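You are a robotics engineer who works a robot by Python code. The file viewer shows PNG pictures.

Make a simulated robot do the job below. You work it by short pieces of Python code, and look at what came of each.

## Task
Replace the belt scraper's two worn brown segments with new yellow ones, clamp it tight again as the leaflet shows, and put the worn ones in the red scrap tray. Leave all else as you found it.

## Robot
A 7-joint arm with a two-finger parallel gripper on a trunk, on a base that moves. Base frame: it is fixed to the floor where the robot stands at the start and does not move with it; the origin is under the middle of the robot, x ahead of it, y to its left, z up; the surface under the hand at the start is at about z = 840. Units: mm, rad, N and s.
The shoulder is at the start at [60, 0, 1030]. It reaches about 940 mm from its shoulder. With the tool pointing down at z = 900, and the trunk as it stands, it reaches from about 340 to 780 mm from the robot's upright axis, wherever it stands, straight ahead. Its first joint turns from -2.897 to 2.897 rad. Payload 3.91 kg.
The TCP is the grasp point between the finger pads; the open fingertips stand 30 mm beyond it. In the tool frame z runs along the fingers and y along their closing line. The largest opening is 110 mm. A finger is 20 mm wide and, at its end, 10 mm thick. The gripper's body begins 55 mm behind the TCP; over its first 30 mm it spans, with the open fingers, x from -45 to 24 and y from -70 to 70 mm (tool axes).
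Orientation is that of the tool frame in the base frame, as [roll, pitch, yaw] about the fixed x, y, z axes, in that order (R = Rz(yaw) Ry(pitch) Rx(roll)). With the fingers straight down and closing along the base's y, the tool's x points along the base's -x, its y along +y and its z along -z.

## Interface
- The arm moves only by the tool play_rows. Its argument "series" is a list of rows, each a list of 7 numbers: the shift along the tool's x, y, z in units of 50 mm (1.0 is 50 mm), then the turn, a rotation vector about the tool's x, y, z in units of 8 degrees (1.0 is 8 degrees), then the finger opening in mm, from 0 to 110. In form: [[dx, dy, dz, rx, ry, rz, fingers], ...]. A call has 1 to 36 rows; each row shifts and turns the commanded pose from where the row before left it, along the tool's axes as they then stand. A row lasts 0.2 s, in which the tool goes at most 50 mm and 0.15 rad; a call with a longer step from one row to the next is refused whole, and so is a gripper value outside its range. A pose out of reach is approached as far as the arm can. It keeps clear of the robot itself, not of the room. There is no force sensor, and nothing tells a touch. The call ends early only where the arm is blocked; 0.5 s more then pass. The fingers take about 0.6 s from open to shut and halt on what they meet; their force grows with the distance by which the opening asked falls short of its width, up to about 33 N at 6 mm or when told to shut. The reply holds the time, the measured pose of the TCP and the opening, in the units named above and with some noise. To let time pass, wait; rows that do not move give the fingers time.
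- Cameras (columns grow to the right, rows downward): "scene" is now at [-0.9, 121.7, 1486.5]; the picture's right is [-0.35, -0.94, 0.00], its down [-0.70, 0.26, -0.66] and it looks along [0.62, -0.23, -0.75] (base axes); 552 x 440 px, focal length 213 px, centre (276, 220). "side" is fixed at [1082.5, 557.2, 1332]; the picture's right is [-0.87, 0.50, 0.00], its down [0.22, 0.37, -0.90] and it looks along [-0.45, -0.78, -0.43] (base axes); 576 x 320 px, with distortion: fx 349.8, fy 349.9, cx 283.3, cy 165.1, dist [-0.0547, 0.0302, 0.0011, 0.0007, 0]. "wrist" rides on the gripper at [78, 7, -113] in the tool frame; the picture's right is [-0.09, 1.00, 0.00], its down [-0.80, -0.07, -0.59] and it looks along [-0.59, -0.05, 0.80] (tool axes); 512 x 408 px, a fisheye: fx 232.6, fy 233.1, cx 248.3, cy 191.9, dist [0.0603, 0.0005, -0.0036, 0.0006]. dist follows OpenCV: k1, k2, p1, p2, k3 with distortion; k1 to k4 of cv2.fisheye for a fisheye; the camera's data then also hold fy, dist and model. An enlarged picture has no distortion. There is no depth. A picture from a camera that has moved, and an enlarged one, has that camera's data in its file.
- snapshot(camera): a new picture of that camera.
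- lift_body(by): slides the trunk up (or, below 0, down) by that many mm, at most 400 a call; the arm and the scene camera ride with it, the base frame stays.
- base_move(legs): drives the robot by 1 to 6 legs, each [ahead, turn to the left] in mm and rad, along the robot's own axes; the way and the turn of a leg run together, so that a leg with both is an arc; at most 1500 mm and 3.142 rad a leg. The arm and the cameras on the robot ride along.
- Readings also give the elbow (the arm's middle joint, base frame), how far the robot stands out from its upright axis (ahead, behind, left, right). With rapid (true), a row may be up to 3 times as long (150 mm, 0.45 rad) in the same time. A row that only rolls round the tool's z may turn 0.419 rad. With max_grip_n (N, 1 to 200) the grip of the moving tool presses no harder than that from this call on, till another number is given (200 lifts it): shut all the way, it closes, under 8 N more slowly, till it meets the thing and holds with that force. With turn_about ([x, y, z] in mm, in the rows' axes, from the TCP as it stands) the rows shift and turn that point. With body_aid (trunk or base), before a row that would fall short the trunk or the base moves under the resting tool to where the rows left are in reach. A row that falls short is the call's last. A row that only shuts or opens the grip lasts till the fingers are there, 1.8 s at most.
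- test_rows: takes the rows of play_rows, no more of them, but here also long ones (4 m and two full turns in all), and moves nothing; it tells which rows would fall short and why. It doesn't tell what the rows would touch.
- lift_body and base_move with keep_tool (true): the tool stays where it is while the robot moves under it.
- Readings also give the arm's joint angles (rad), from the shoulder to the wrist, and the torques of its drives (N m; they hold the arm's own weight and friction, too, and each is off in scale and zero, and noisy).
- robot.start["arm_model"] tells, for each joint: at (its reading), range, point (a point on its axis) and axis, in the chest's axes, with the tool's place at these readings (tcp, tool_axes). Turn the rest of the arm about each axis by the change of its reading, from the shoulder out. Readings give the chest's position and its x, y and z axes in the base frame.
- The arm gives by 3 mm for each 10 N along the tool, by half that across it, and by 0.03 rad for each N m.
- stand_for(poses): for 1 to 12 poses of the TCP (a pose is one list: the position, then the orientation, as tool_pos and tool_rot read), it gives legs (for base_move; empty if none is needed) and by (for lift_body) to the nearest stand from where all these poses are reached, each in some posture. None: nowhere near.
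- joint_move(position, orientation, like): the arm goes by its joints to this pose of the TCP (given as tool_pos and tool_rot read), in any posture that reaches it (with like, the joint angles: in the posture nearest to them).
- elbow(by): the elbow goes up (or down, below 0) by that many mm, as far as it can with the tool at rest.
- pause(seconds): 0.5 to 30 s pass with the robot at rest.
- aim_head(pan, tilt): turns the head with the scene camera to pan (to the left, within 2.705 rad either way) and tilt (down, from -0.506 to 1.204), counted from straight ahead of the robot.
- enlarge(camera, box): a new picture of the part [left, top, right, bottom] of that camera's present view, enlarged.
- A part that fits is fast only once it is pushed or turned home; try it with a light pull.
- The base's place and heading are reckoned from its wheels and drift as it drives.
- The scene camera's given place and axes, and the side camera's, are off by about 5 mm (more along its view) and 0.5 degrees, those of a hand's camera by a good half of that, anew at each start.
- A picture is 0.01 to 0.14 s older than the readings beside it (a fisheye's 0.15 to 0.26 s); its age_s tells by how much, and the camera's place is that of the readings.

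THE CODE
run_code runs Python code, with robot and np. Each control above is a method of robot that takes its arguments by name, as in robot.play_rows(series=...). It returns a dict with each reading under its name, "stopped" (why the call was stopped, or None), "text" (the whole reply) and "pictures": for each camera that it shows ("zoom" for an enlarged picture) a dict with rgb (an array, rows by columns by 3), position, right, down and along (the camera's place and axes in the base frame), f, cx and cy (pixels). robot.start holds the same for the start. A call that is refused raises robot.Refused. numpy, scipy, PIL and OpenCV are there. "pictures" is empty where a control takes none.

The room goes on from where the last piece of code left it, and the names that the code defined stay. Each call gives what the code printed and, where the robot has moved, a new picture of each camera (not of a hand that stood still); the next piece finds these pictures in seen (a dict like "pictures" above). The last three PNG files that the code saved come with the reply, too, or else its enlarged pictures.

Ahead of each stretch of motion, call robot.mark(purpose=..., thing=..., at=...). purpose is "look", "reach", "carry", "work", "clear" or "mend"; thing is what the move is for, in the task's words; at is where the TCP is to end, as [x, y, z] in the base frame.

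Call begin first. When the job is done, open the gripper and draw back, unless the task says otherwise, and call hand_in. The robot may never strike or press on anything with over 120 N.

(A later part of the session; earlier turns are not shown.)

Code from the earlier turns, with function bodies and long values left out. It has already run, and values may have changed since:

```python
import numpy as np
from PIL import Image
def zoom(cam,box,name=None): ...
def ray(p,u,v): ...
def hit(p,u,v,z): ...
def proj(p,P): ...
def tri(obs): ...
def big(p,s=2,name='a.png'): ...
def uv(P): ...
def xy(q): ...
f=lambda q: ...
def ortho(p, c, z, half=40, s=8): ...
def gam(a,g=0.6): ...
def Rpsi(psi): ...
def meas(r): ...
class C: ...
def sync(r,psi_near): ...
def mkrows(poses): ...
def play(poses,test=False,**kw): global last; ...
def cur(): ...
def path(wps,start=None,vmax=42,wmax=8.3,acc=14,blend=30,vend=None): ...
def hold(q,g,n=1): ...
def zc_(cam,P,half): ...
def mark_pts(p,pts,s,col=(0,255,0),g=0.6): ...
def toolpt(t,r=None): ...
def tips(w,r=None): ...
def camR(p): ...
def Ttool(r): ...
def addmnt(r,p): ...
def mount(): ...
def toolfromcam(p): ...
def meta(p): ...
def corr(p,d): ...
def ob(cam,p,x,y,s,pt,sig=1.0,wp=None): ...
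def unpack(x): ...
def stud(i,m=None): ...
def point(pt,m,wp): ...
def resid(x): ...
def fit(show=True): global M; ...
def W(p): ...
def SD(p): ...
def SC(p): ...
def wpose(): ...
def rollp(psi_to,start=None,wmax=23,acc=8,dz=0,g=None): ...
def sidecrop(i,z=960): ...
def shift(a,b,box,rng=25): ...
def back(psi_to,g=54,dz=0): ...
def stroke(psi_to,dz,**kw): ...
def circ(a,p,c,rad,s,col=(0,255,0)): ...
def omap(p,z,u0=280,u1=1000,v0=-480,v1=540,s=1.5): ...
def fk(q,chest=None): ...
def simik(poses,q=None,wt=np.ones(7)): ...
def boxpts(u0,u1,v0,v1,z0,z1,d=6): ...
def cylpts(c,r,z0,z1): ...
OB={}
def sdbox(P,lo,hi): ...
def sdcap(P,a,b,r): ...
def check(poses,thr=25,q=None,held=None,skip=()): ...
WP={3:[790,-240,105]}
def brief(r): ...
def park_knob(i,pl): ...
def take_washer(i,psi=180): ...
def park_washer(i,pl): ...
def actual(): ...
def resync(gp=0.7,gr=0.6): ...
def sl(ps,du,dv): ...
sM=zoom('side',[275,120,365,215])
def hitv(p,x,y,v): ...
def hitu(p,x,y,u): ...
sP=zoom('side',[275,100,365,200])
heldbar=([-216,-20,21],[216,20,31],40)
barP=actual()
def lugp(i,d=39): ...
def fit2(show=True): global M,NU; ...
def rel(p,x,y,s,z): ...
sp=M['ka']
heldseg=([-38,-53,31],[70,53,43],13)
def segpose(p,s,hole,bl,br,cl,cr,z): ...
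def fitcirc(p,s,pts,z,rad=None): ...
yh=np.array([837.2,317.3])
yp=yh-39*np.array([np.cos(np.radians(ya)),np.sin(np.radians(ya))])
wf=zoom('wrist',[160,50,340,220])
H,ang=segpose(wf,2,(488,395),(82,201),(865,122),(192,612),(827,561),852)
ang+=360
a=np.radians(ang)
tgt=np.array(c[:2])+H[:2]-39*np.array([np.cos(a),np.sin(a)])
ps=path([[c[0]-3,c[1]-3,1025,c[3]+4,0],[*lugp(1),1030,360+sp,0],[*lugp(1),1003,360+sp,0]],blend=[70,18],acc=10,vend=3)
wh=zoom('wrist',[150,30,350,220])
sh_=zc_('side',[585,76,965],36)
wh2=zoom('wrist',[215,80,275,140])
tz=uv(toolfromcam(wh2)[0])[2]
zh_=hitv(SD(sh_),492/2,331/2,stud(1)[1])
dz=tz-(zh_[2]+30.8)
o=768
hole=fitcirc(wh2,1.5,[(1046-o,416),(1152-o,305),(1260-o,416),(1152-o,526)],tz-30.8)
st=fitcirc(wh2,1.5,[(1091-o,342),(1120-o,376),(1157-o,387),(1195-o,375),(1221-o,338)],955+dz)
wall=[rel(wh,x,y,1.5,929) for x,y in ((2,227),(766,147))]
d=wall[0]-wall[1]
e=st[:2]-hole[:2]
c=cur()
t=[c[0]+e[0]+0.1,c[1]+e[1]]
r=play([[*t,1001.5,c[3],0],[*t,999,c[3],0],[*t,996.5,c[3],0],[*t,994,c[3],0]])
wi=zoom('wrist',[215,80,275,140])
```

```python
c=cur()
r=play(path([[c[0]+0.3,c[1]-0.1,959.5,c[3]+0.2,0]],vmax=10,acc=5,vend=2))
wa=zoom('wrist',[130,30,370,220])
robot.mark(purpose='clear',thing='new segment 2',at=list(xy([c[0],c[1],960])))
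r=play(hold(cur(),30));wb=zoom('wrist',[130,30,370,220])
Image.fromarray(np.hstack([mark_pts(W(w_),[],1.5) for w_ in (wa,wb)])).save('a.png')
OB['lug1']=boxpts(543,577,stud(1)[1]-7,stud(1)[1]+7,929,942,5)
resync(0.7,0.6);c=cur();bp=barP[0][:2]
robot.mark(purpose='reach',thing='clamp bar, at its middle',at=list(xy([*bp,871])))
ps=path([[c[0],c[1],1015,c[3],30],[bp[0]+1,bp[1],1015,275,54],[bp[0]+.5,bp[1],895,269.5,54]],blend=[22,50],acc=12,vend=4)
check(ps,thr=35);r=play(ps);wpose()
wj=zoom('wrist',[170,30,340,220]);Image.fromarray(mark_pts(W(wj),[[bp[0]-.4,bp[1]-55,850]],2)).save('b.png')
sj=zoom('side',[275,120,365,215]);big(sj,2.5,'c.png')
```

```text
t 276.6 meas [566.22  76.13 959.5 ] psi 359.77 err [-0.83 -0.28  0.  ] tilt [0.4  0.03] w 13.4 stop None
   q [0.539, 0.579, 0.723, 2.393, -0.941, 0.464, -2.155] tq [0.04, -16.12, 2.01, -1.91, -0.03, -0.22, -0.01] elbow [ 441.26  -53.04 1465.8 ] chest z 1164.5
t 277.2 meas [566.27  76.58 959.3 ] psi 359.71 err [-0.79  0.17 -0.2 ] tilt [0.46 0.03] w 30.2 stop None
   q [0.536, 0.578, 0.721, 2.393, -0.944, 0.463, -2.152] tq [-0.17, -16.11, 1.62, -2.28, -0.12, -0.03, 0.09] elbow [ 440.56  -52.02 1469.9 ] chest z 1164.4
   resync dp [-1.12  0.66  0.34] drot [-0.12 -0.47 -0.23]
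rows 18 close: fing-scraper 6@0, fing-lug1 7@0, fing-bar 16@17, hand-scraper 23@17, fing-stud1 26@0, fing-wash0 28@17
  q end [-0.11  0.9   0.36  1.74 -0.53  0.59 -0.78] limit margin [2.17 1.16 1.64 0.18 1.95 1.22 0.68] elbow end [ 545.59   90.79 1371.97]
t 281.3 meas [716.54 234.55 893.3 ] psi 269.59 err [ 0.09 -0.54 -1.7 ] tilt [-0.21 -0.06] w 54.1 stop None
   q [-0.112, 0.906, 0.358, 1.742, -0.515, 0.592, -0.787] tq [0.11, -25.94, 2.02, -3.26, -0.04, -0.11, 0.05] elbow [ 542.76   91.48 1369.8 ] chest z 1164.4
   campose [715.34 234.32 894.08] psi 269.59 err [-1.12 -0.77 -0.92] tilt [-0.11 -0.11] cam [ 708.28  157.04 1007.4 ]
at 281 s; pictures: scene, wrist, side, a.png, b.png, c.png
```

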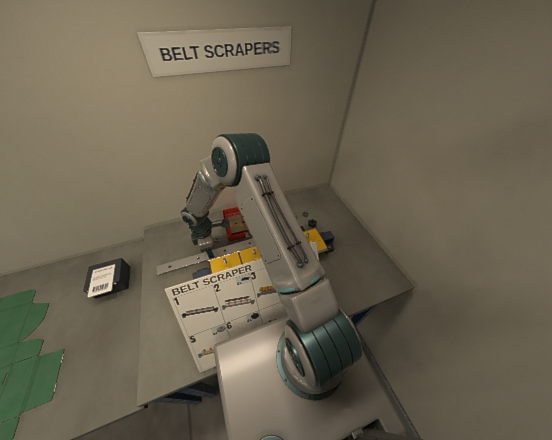

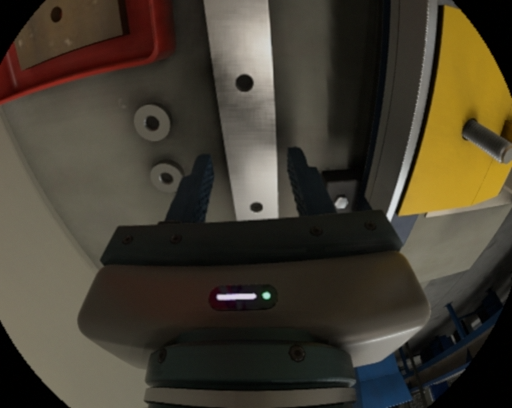

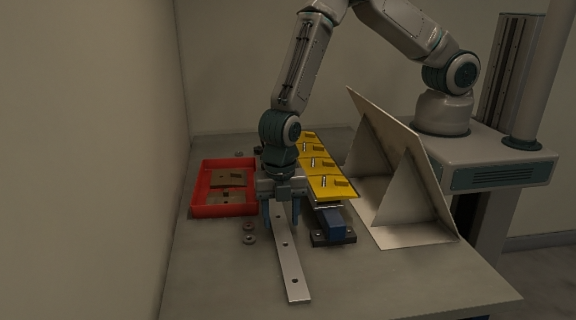

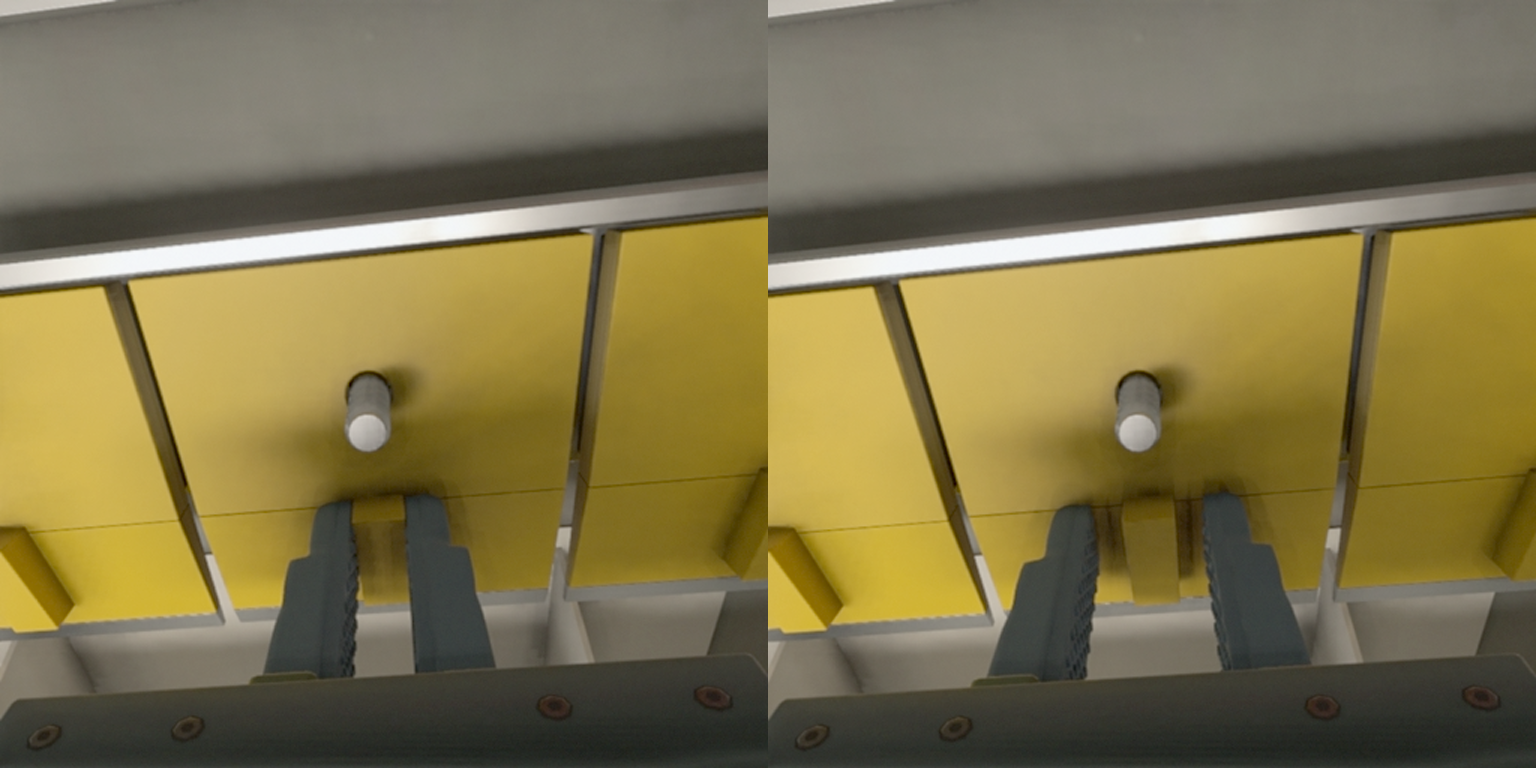

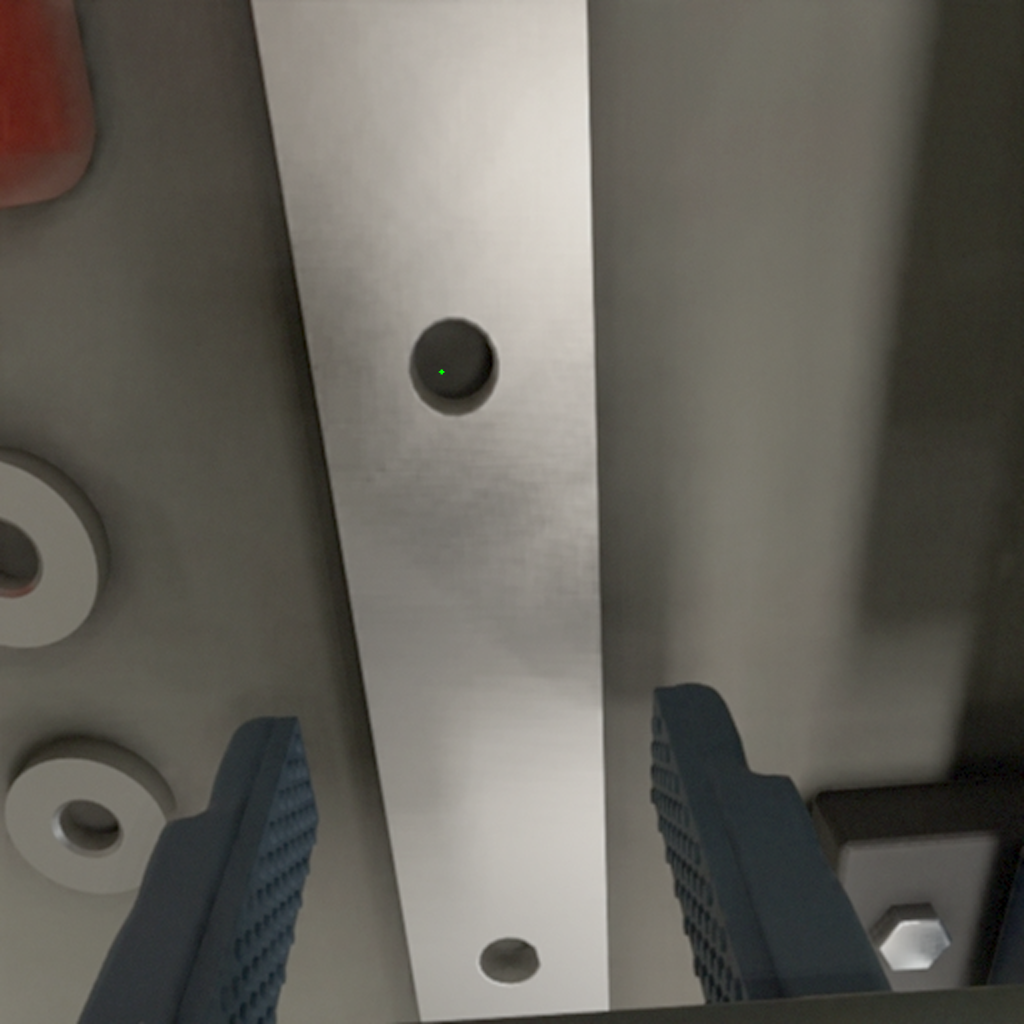

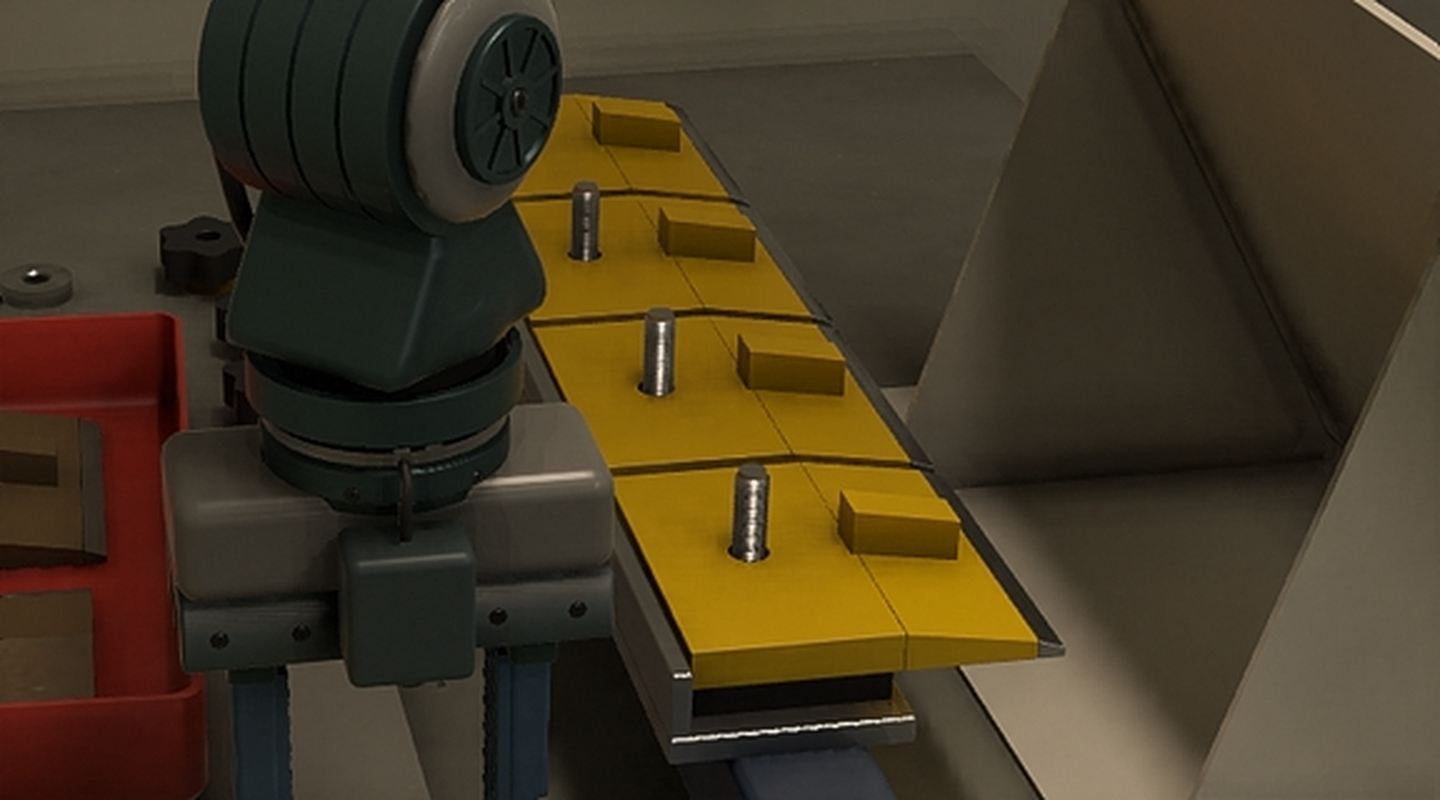

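```python
h1=rel(wj,454,366,2,850);h2=rel(wj,510,960,2,850);d=h2-h1
E=[rel(wj,*q,2,850) for q in ((251,0),(421,1020),(588,0),(610,1010))];de=(E[1]-E[0])+(E[3]-E[2])
ang=np.degrees(np.arctan2(de[1],de[0]))+180
print(h1,h2,np.linalg.norm(d),np.degrees(np.arctan2(d[1],d[0])),ang,E)
resync(0.8,0.7);c=cur();tgt=np.array(c[:2])+(h1[:2]+h2[:2])/2;print(tgt)
ps=path([[*tgt,871,ang,52]],vmax=14,acc=8,vend=3)
r=play(ps+hold(ps[-1],0));wpose();wk=zoom('wrist',[170,30,340,220]);zg=actual()[0][2]
assert 35<r['gripper_width']<41
bc=(stud(1)+stud(2))/2;OB.pop('bar');c=cur()
robot.mark(purpose='carry',thing='clamp bar onto the four studs',at=list(xy([*bc,960.5])))
ps=path([[c[0],c[1],1008,c[3],0],[*bc,1008,270+M['ka'],0],[*bc,992,270+M['ka'],0]],blend=[40,12],acc=8,vmax=36,vend=2.5)
check(ps,thr=25,held=heldbar);r=play(ps);wpose()
wl=zoom('wrist',[170,30,340,220]);wl2=zoom('wrist',[212,58,272,118]);sl_=zoom('side',[275,105,365,205])
Image.fromarray(np.hstack([mark_pts(W(w_),[],1.25) for w_ in (wk,wl,wl2)])).save('a.png');Image.fromarray(mark_pts(SD(sl_),[],2.5,g=.75)).save('b.png')
```

```text
[ -1.66 -54.76 -44.08] [ -1.34  55.51 -44.08] 110.26697423029124 89.83349393072322 269.82945335110577 [array([ 18.14, -96.37, -44.08]), array([ 18.75,  70.39, -44.08]), array([-21.69, -92.53, -44.08]), array([-21.32,  71.3 , -44.08])]
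   resync dp [-0.5  -0.65 -1.32] drot [-0.02  0.18  0.09]
[714.55 234.94]
t 283.4 meas [714.02 235.31 869.5 ] psi 269.70 err [-0.53  0.37 -1.5 ] tilt [-0.09 -0.17] w 39.7 stop None
   q [-0.131, 0.951, 0.333, 1.731, -0.532, 0.555, -0.771] tq [-0.43, -27.44, 1.74, -3.52, -0.09, -0.21, 0.07] elbow [ 553.24   99.14 1355.4 ] chest z 1164.4
   campose [714.11 235.17 869.8 ] psi 269.63 err [-0.43  0.22 -1.2 ] tilt [-0.24 -0.21] cam [707.35 158.08 983.3 ]
rows 16 close: held-stud0 6@15, held-stud1 6@15, held-stud2 6@15, held-stud3 6@15, hand-scraper 7@0, held-tray 18@1, held-lug3 20@15, held-lug2 20@15, held-lug1 20@15, held-lug0 21@15, fing-stud1 23@10
  q end [ 0.45  0.46  0.46  2.27 -0.43  0.49 -1.22] limit margin [2.39 1.12 2.08 0.29 2.33 1.25 1.76] elbow end [ 415.05  -29.38 1489.72]
t 287.0 meas [604.08  21.75 991.2 ] psi 269.70 err [-0.01  0.68 -0.8 ] tilt [-0.03 -0.06] w 39.7 stop None
   q [0.447, 0.464, 0.447, 2.269, -0.424, 0.487, -1.23] tq [-0.06, -19.05, 1.5, -3.55, -0.01, -0.05, 0.03] elbow [ 416.25  -27.28 1488.5 ] chest z 1164.4
   campose [603.46  20.9  991.21] psi 269.65 err [-0.62 -0.17 -0.79] tilt [-0.08 -0.06] cam [ 596.41  -56.5  1104.5 ]
at 287 s; pictures: scene, wrist, side, a.png, b.png
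```

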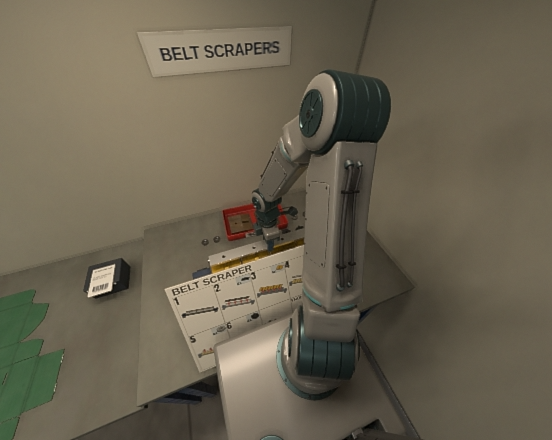

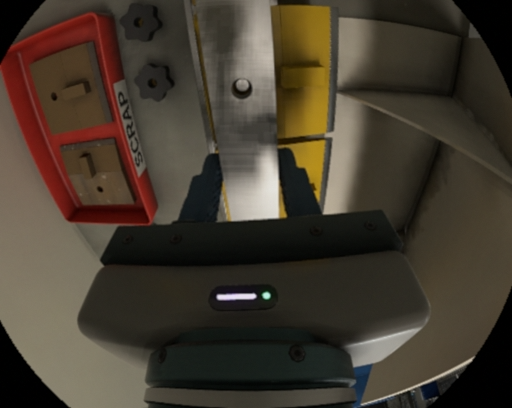

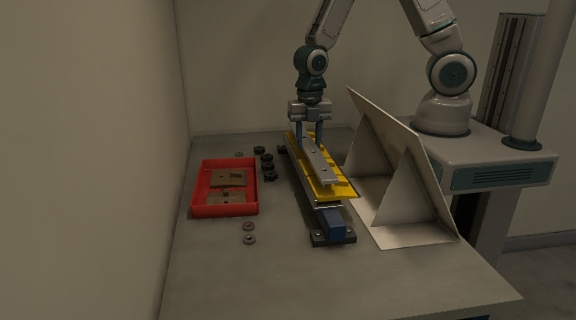

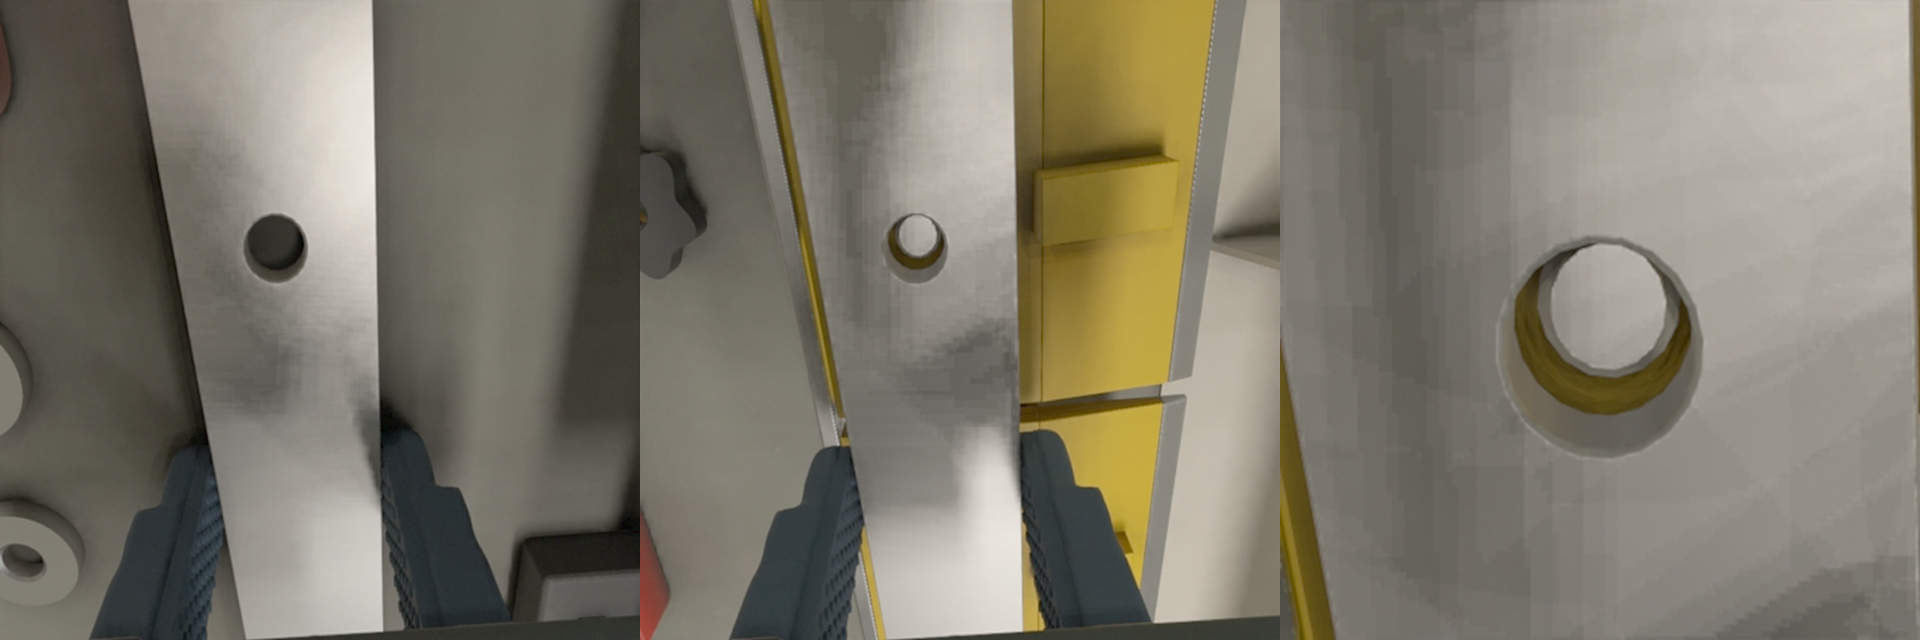

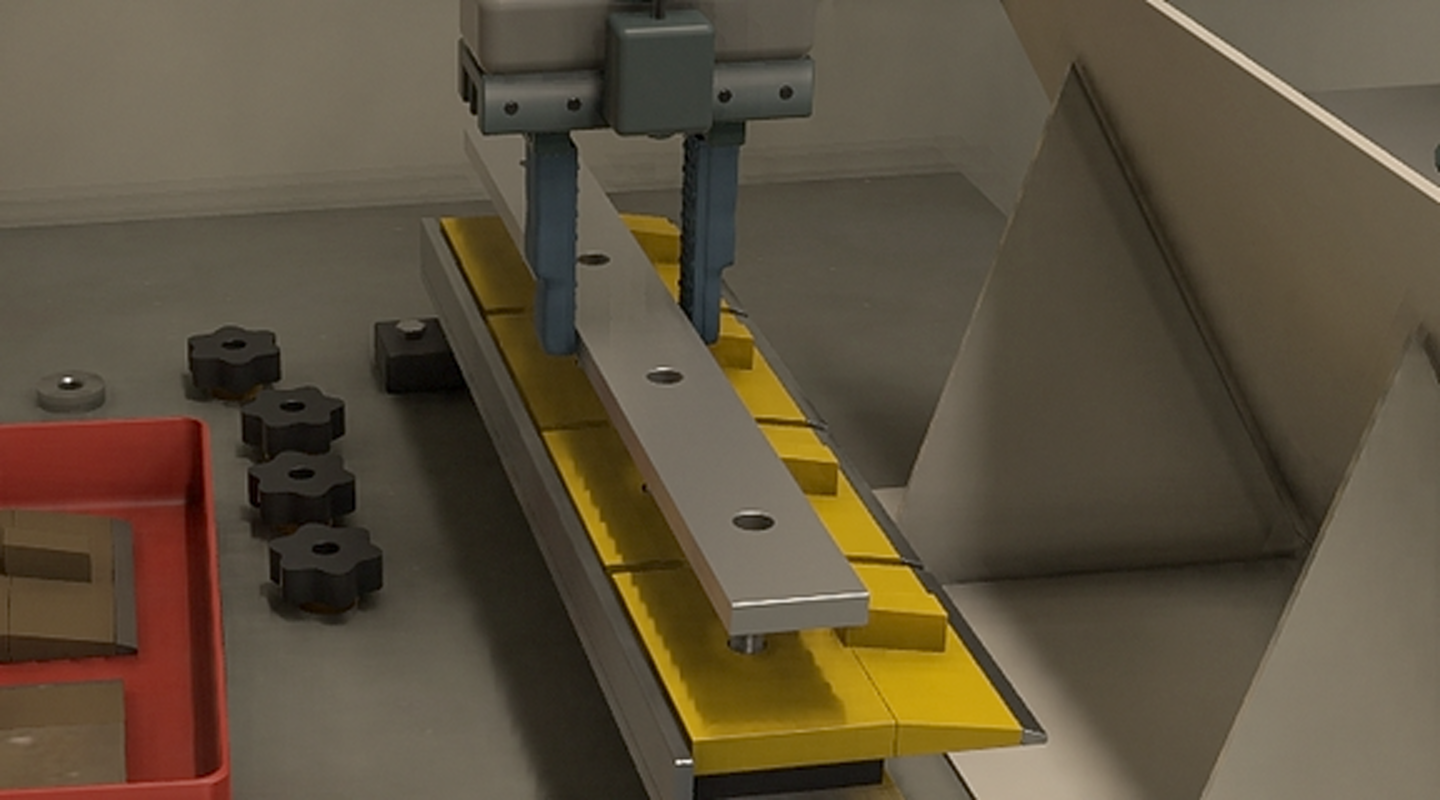

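```python
tz=uv(toolfromcam(wl2)[0])[2];o=1280
ztop=tz-(zg-850);print(tz,zg,ztop)
hole=fitcirc(wl2,1.25,[(1497-o,346),(1600-o,236),(1703-o,346),(1600-o,457)],ztop);print('hole',hole)
st=fitcirc(wl2,1.25,[(1551-o,305),(1608-o,243),(1666-o,305),(1608-o,369)],955);print('stud',st,'e',st[:2]-hole[:2])
s1=zc_('side',[605,187,950],22);s0=sM
a=mark_pts(SD(s1),[[*stud(0),z] for z in (929,940,955,ztop)],2.5);circ(a,SD(s1),[*stud(0),ztop],6,2.5);circ(a,SD(s1),[*stud(0),929],6,2.5)
Image.fromarray(a).save('a.png')
for n,p,pts in (('now',sl_,[(753,521),(665,376),(593,259)]),('when lifted off',sP,[(753,531),(665,388),(593,272)])):
    print(n,[hitv(SD(p),x/2.5,y/2.5,stud(j)[1])-[*stud(j),0] for j,(x,y) in enumerate(pts)])
```

```text
991.212916005111 869.6461365613735 971.5667794437375
hole [ -0.4  -55.69   6.4 ]
stud [ -0.47 -55.     3.97] e [-0.08  0.69]
now [array([ -0.07,   0.  , 970.24]), array([ -0.06,  -0.  , 970.19]), array([  0.27,   0.  , 970.08])]
when lifted off [array([  0.47,   0.  , 980.2 ]), array([  0.34,   0.  , 980.32]), array([  0.57,  -0.  , 980.66])]
at 287 s; pictures: a.png
```

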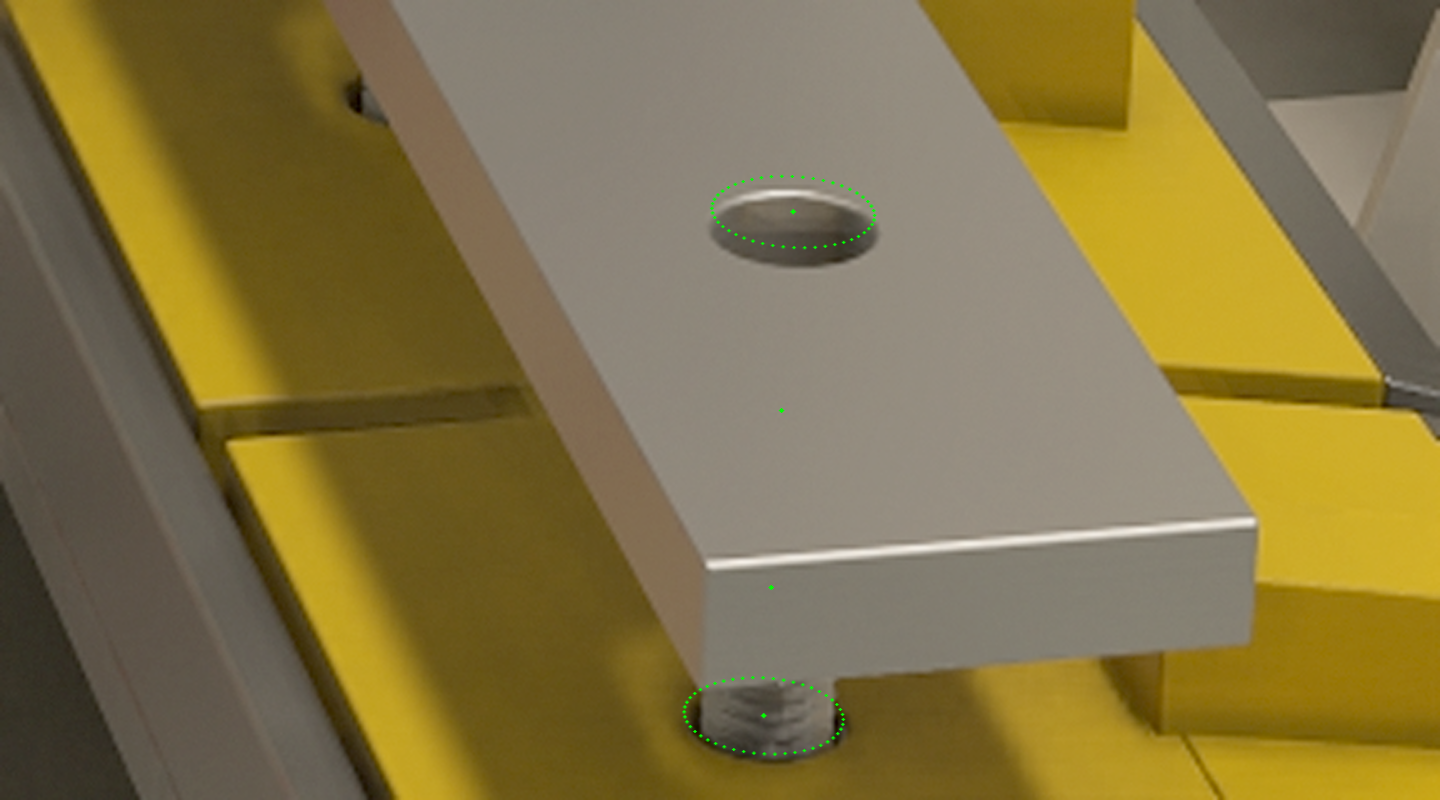

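```python
c=cur();t=[c[0],c[1]+0.55]
r=play([[*t,990.5,c[3],0],[*t,988,c[3],0],[*t,985,c[3],0],[*t,982,c[3],0]])
wm=zoom('wrist',[212,58,272,118]);sm=zoom('side',[275,105,365,205])
d=shift(wl2,wm,(160,270,350,380),20);print('hole shift',d)
Image.fromarray(mark_pts(W(wm),[],1.25)).save('a.png');Image.fromarray(mark_pts(SD(sm),[],2,g=.75)).save('b.png')
p,_=actual();print(p-C.p)
if p[2]-C.p[2]<1.0 and abs(d[1])<3:
    r=play(path([[*t,960.2,c[3],0]],vmax=8,acc=4,vend=2))
    sn=zoom('side',[275,115,365,215]);Image.fromarray(mark_pts(SD(sn),[],2.5,g=.75)).save('c.png')
```

```text
t 288.1 meas [605.11  21.28 981.1 ] psi 269.70 err [ 1.02 -0.34 -0.9 ] tilt [-0.03 -0.06] w 39.7 stop None
   q [0.426, 0.489, 0.422, 2.269, -0.447, 0.463, -1.21] tq [-0.1, -20.08, 1.47, -3.93, -0.09, -0.07, -0.07] elbow [ 424.67  -34.37 1484.9 ] chest z 1164.4
hole shift [ 2.86 13.13  0.83]
[ 0.95 -0.28 -1.  ]
at 288 s; pictures: scene, wrist, side, a.png, b.png
```

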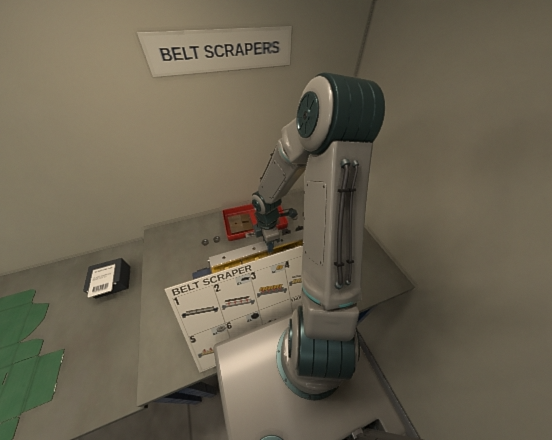

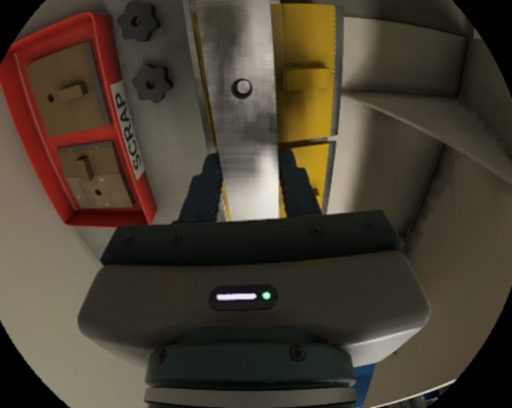

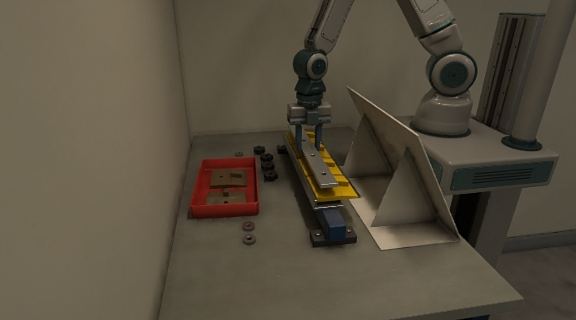

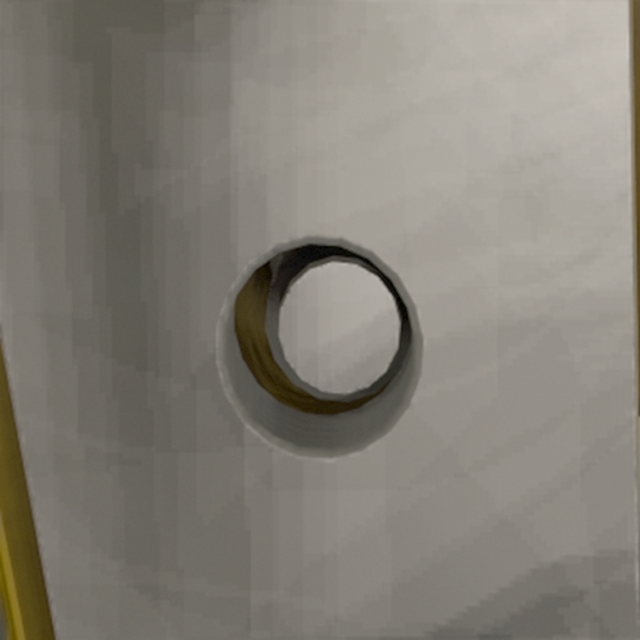

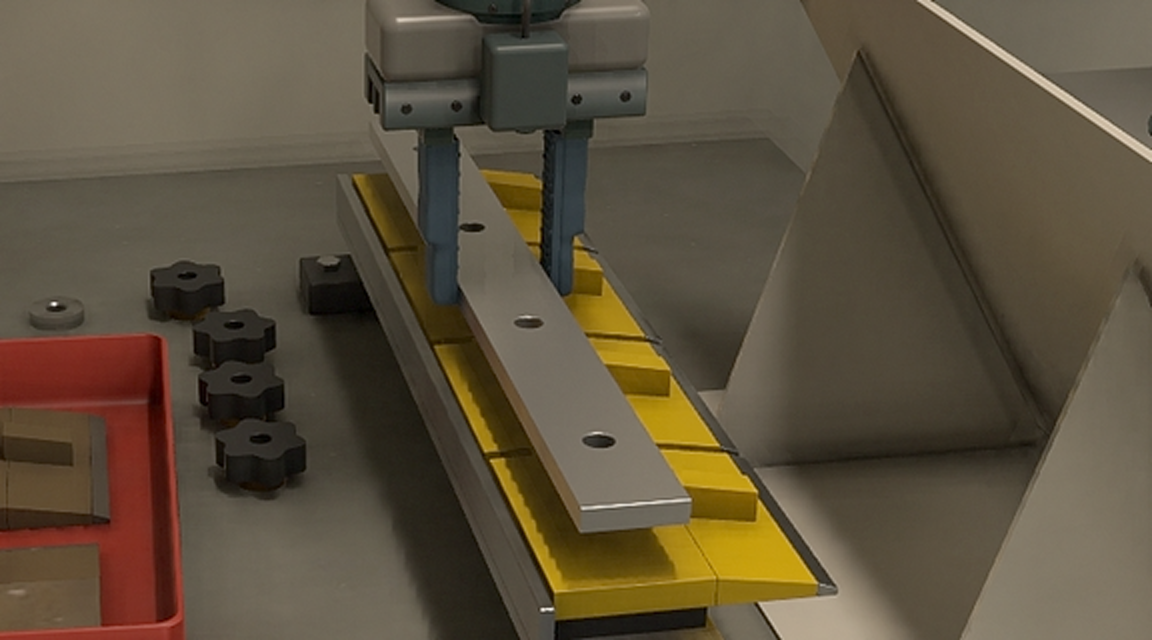

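```python
c=cur()
r=play(path([[c[0]-1.0,c[1],976,c[3],0],[c[0]-1.2,c[1],960.4,c[3],0]],vmax=8,acc=4,vend=2,blend=3))
wn=zoom('wrist',[170,30,340,220]);sn=zoom('side',[275,120,365,215])
Image.fromarray(mark_pts(W(wn),[],1.5)).save('a.png');Image.fromarray(mark_pts(SD(sn),[],3,g=.8)).save('b.png')
print(shift(sM,sn,(285,235,352,262),10))
```

```text
t 289.6 meas [603.63  20.94 959.8 ] psi 269.82 err [ 0.75 -0.68 -0.6 ] tilt [-0.03 -0.06] w 39.7 stop None
   q [0.384, 0.536, 0.375, 2.274, -0.49, 0.408, -1.169] tq [0.7, -19.02, 1.41, -3.01, 0.22, -0.05, -0.05] elbow [ 441.05  -29.64 1477.8 ] chest z 1164.5
[2.36 0.12 0.91]
at 290 s; pictures: scene, wrist, side, a.png, b.png
```

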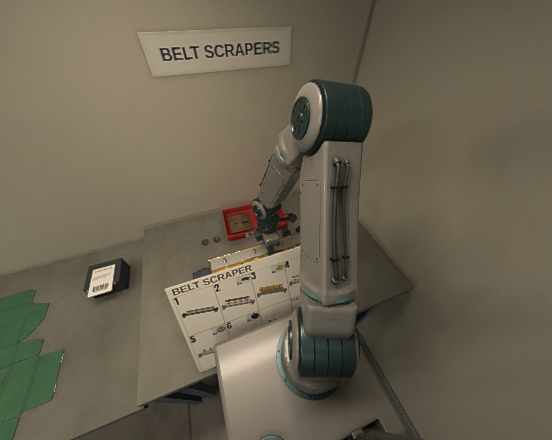

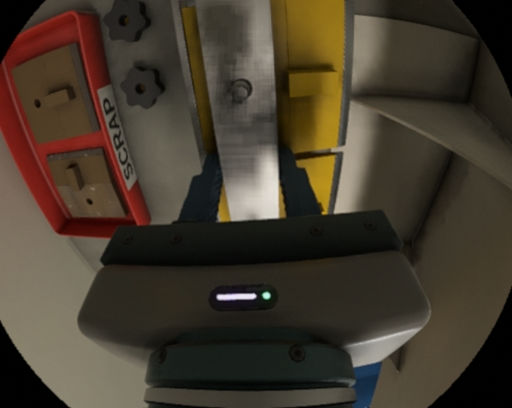

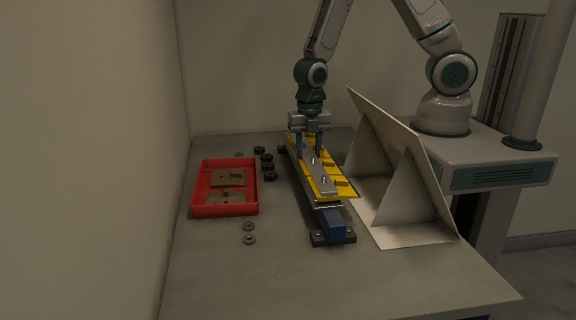

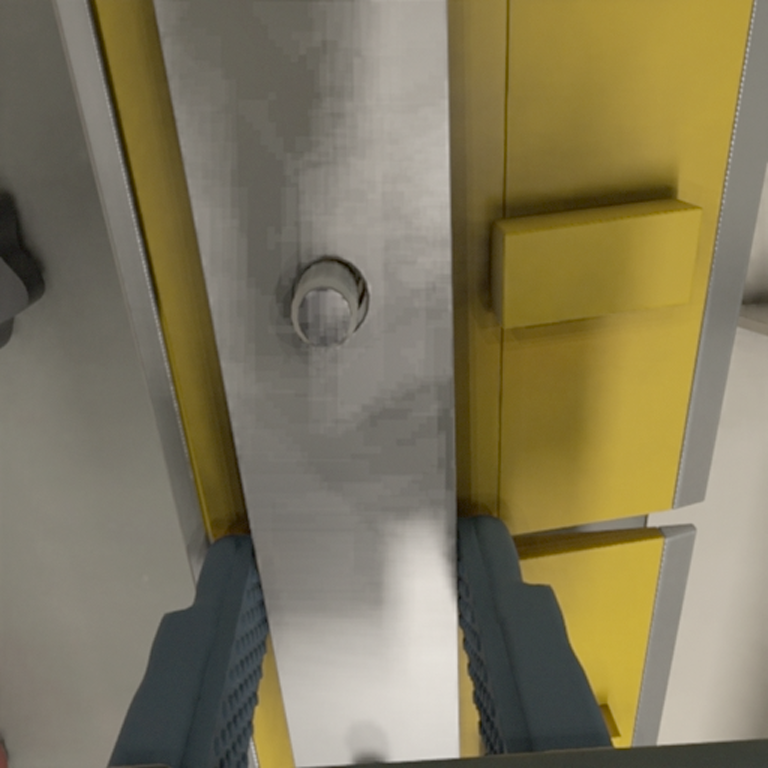

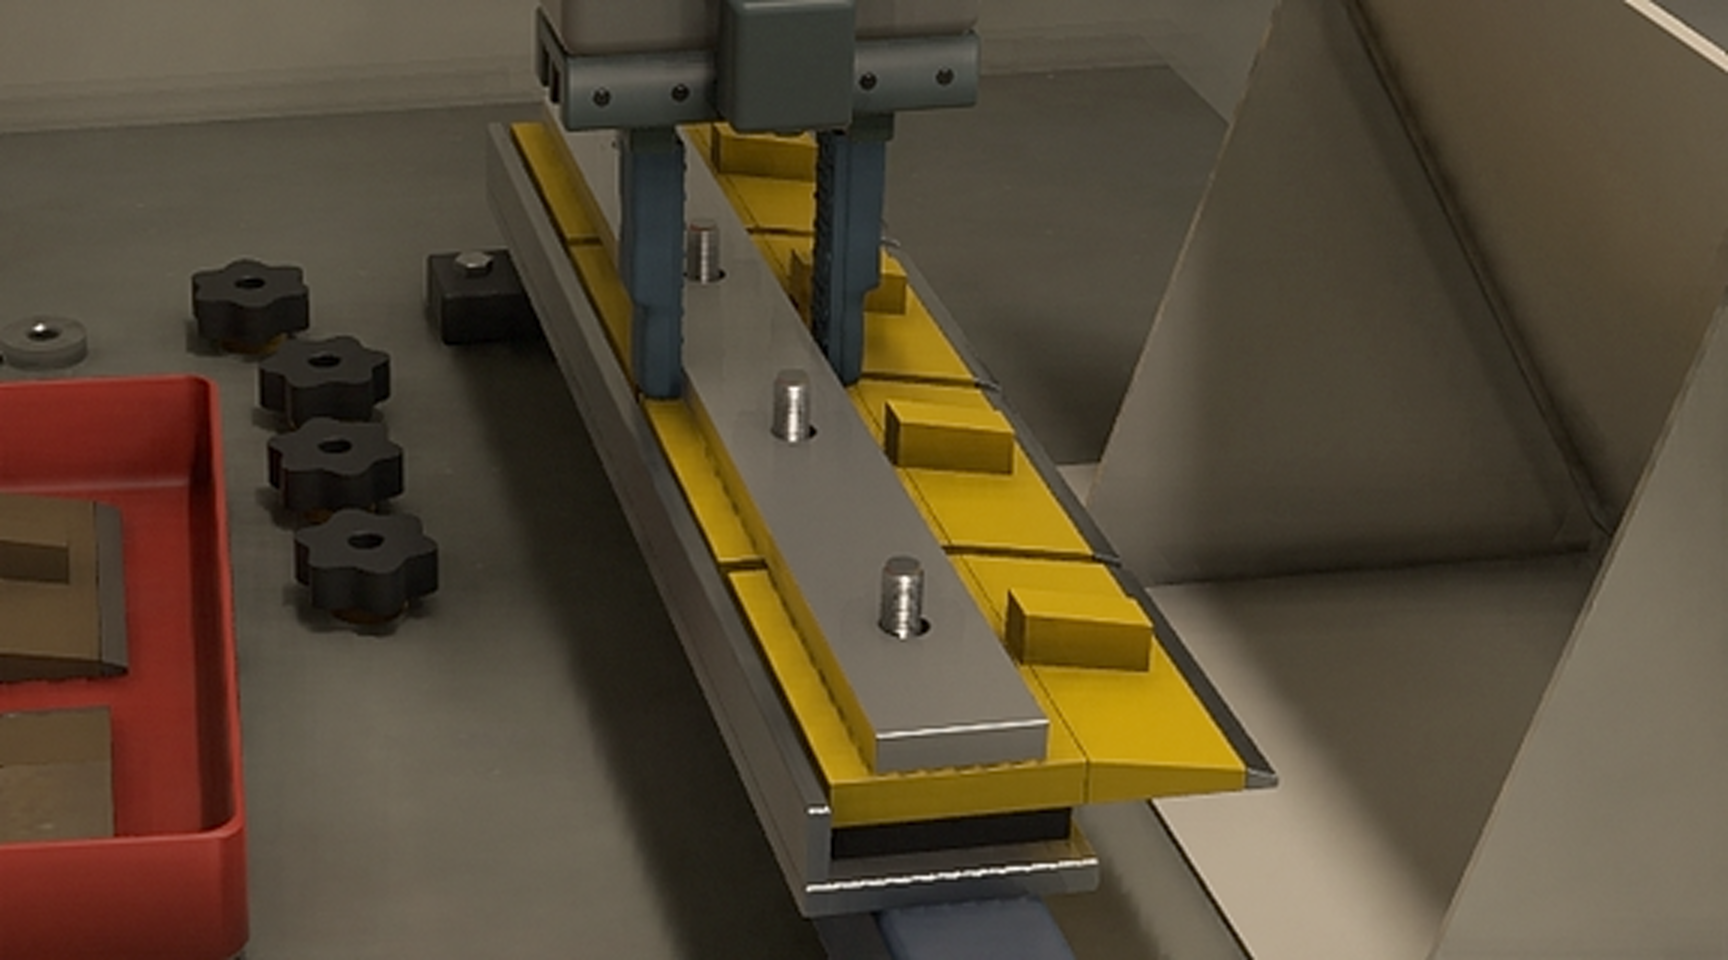

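```python
robot.mark(purpose='clear',thing='clamp bar',at=list(xy([*bc,960.5])))
r=play(hold(cur(),52));OB['bar']=boxpts(583,623,-194,236,929,939)
PW=340;ST={}
def fetch_washer(i):
    resync(0.7,0.6);c=cur();w=WP[i];OB.pop('wash%d'%i,None)
    robot.mark(purpose='reach',thing='washer %d'%(i+1),at=list(xy([w[0],w[1],871])))
    ps=path([[c[0],c[1],1012,c[3],c[4]],[w[0],w[1],1000,c[3]+(PW-c[3])*.9,42],[w[0],w[1],871.3,PW,42]],blend=[20,60],acc=12,vend=3)
    check(ps,thr=30);r=play(ps+hold(ps[-1],0));assert 26<r['gripper_width']<31
    ST['zg']=actual()[0][2];ST['w0']=zoom('wrist',[215,130,285,200])
    resync(0.5,0.5);c=cur();k=stud(i)
    robot.mark(purpose='carry',thing='washer %d onto stud %d'%(i+1,i+1),at=list(xy([*k,970.5])))
    ps=path([[c[0],c[1],1010,c[3],0],[*k,1012,PW,0],[*k,989.5,PW,0]],blend=[60,16],acc=12,vend=2.5)
    check(ps,thr=30);r=play(ps);wpose()
    ST['w']=zoom('wrist',[215,125,285,195]);ST['s']=zc_('side',[*k,958],22)
    a=mark_pts(SD(ST['s']),[[*k,z] for z in (939,955)],1.5)
    b=mark_pts(W(ST['w']),[[*k,955]],1.8,g=.55)
    Image.fromarray(b).save('a.png');Image.fromarray(a).save('b.png')
WP[2]=[790.7,-179.6,105];WP[3]=[790.3,-239,105]
fetch_washer(0)
```

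```text
t 290.1 meas [603.67  20.85 959.5 ] psi 269.87 err [ 0.78 -0.77 -0.9 ] tilt [ 0.03 -0.  ] w 51.4 stop None
   q [0.384, 0.536, 0.374, 2.276, -0.492, 0.405, -1.169] tq [-0.16, -17.36, 0.58, -2.15, -0.03, -0.05, 0.1] elbow [ 442.08  -26.69 1473.9 ] chest z 1164.4
   resync dp [ 0.66 -0.95  0.1 ] drot [-0.   -0.03  0.12]
rows 15 close: fing-wash1 3@14, fing-bar 6@0, fing-scraper 7@0, fing-stud1 26@3
  q end [ 0.01  1.15  0.61  1.41 -0.79  0.84 -1.94] limit margin [2.39 0.91 1.89 0.29 2.08 1.05 1.06] elbow end [ 588.53   59.18 1291.02]
t 293.9 meas [791.2  249.88 869.3 ] psi 339.72 err [-0.26 -0.81 -2.  ] tilt [-0.1   0.07] w 28.7 stop None
   q [0.014, 1.154, 0.611, 1.401, -0.782, 0.838, -1.941] tq [-0.11, -28.61, 3.84, -3.19, 0.01, -0.28, 0.11] elbow [ 587.86   58.82 1288.7 ] chest z 1163.1
   resync dp [-0.24 -0.7  -0.99] drot [ 0.11  0.09 -0.26]
rows 12 close: fing-stud0 4@11, fing-bar 20@11, fing-wash1 23@0, fing-lug0 23@11
  q end [ 0.25  0.59  0.74  2.18 -0.71  0.62 -1.79] limit margin [2.58 0.92 1.78 0.38 2.08 1.03 1.02] elbow end [ 462.15    8.9  1462.72]
t 296.7 meas [605.3  185.99 988.1 ] psi 340.18 err [ 0.36 -0.74 -1.4 ] tilt [-0.04  0.05] w 28.7 stop None
   q [0.257, 0.597, 0.745, 2.185, -0.714, 0.62, -1.787] tq [-0.14, -19.24, 2.57, -2.98, -0.02, -0.06, 0.07] elbow [ 461.92    7.32 1462.3 ] chest z 1163.4
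   campose [604.8  186.48 988.17] psi 340.27 err [-0.14 -0.25 -1.33] tilt [-0.03  0.04] cam [ 675.61  153.89 1101.4 ]
at 297 s; pictures: scene, wrist, side, a.png, b.png
```

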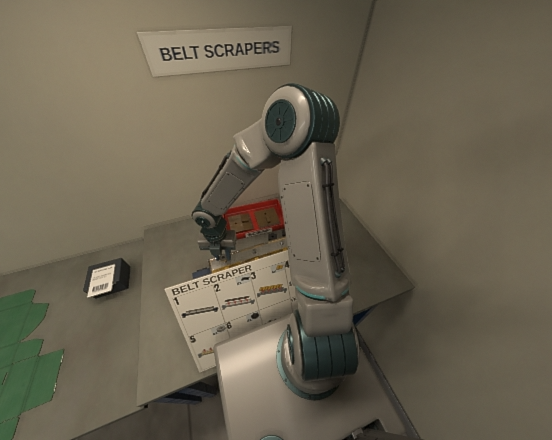

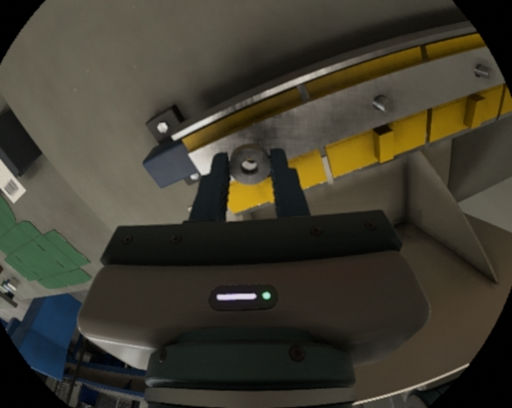

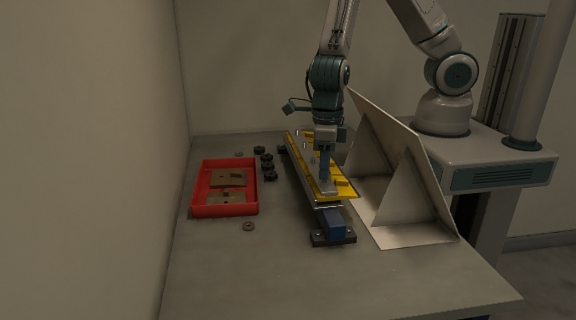

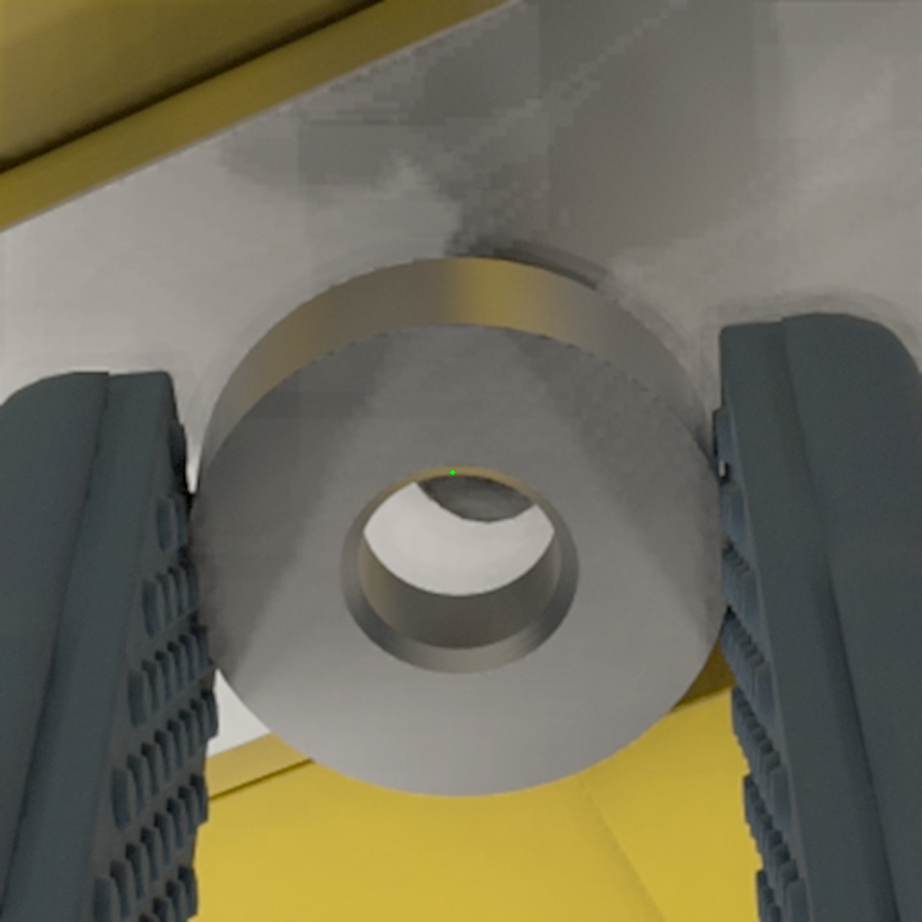

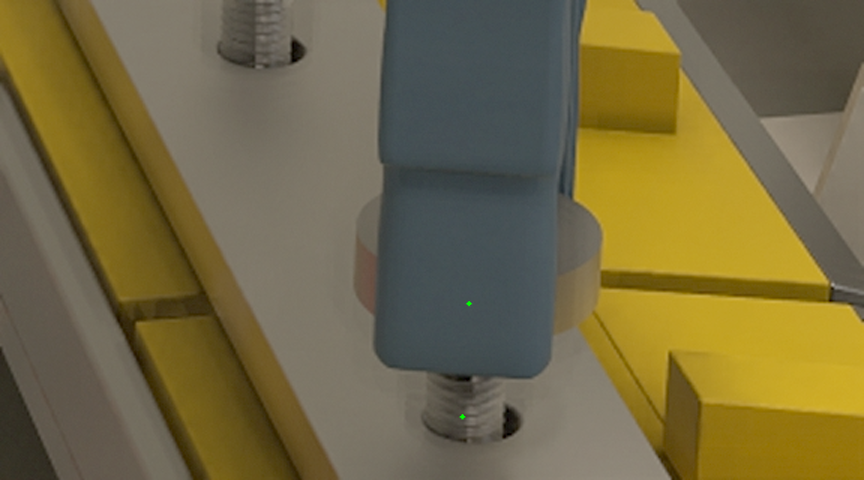

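```python
def washer_err(i,ring,arc,s=1.8,side=None):
    p=ST['w'];tz=uv(toolfromcam(p)[0])[2];za=actual()[0][2];dz=tz-za
    zt=tz-ST.get('off',22.6)
    hole=fitcirc(p,s,ring,zt);print('washer',hole)
    f=fitcirc(p,s,arc,954+dz);st=fitcirc(p,s,arc,954+dz,4.9);print('stud free',f,'fixed r',st)
    e=st[:2]-hole[:2];a=np.radians(PW);print('e',e,'in tool x,y',e@[np.cos(a),np.sin(a)],e@[np.sin(a),-np.cos(a)])
    if side:
        q=SD(ST['s']);(xl,xr,y),(sl,sr,ys)=side
        print('side u: washer',hitv(q,(xl+xr)/3,y/1.5,stud(i)[1]),'stud',hitv(q,(sl+sr)/3,ys/1.5,stud(i)[1]))
    return e
print(ST['zg'],fitcirc(ST['w'],1.8,[(460,324),(300,367),(215,660),(465,796),(650,730),(620,357)],uv(toolfromcam(ST['w'])[0])[2]-22.6))
e=washer_err(0,[(341,570),(579,570),(460,673),(460,465)],[(416,483),(440,507),(485,521),(535,506)],side=((356,601,238),(426,504,400)))
```

```text
870.3322566147791 [-0.43 -0.2  15.13]
washer [-0.39  0.03  6.6 ]
stud free [ 0.05 -1.93  4.63] fixed r [ 0.31 -2.13  5.  ]
e [ 0.7  -2.15] in tool x,y 1.3959070173283612 1.7846968714931015
side u: washer [604.16 186.73 964.03] stud [604.68 186.73 941.31]
at 297 s; pictures: none, as the robot has not moved
```

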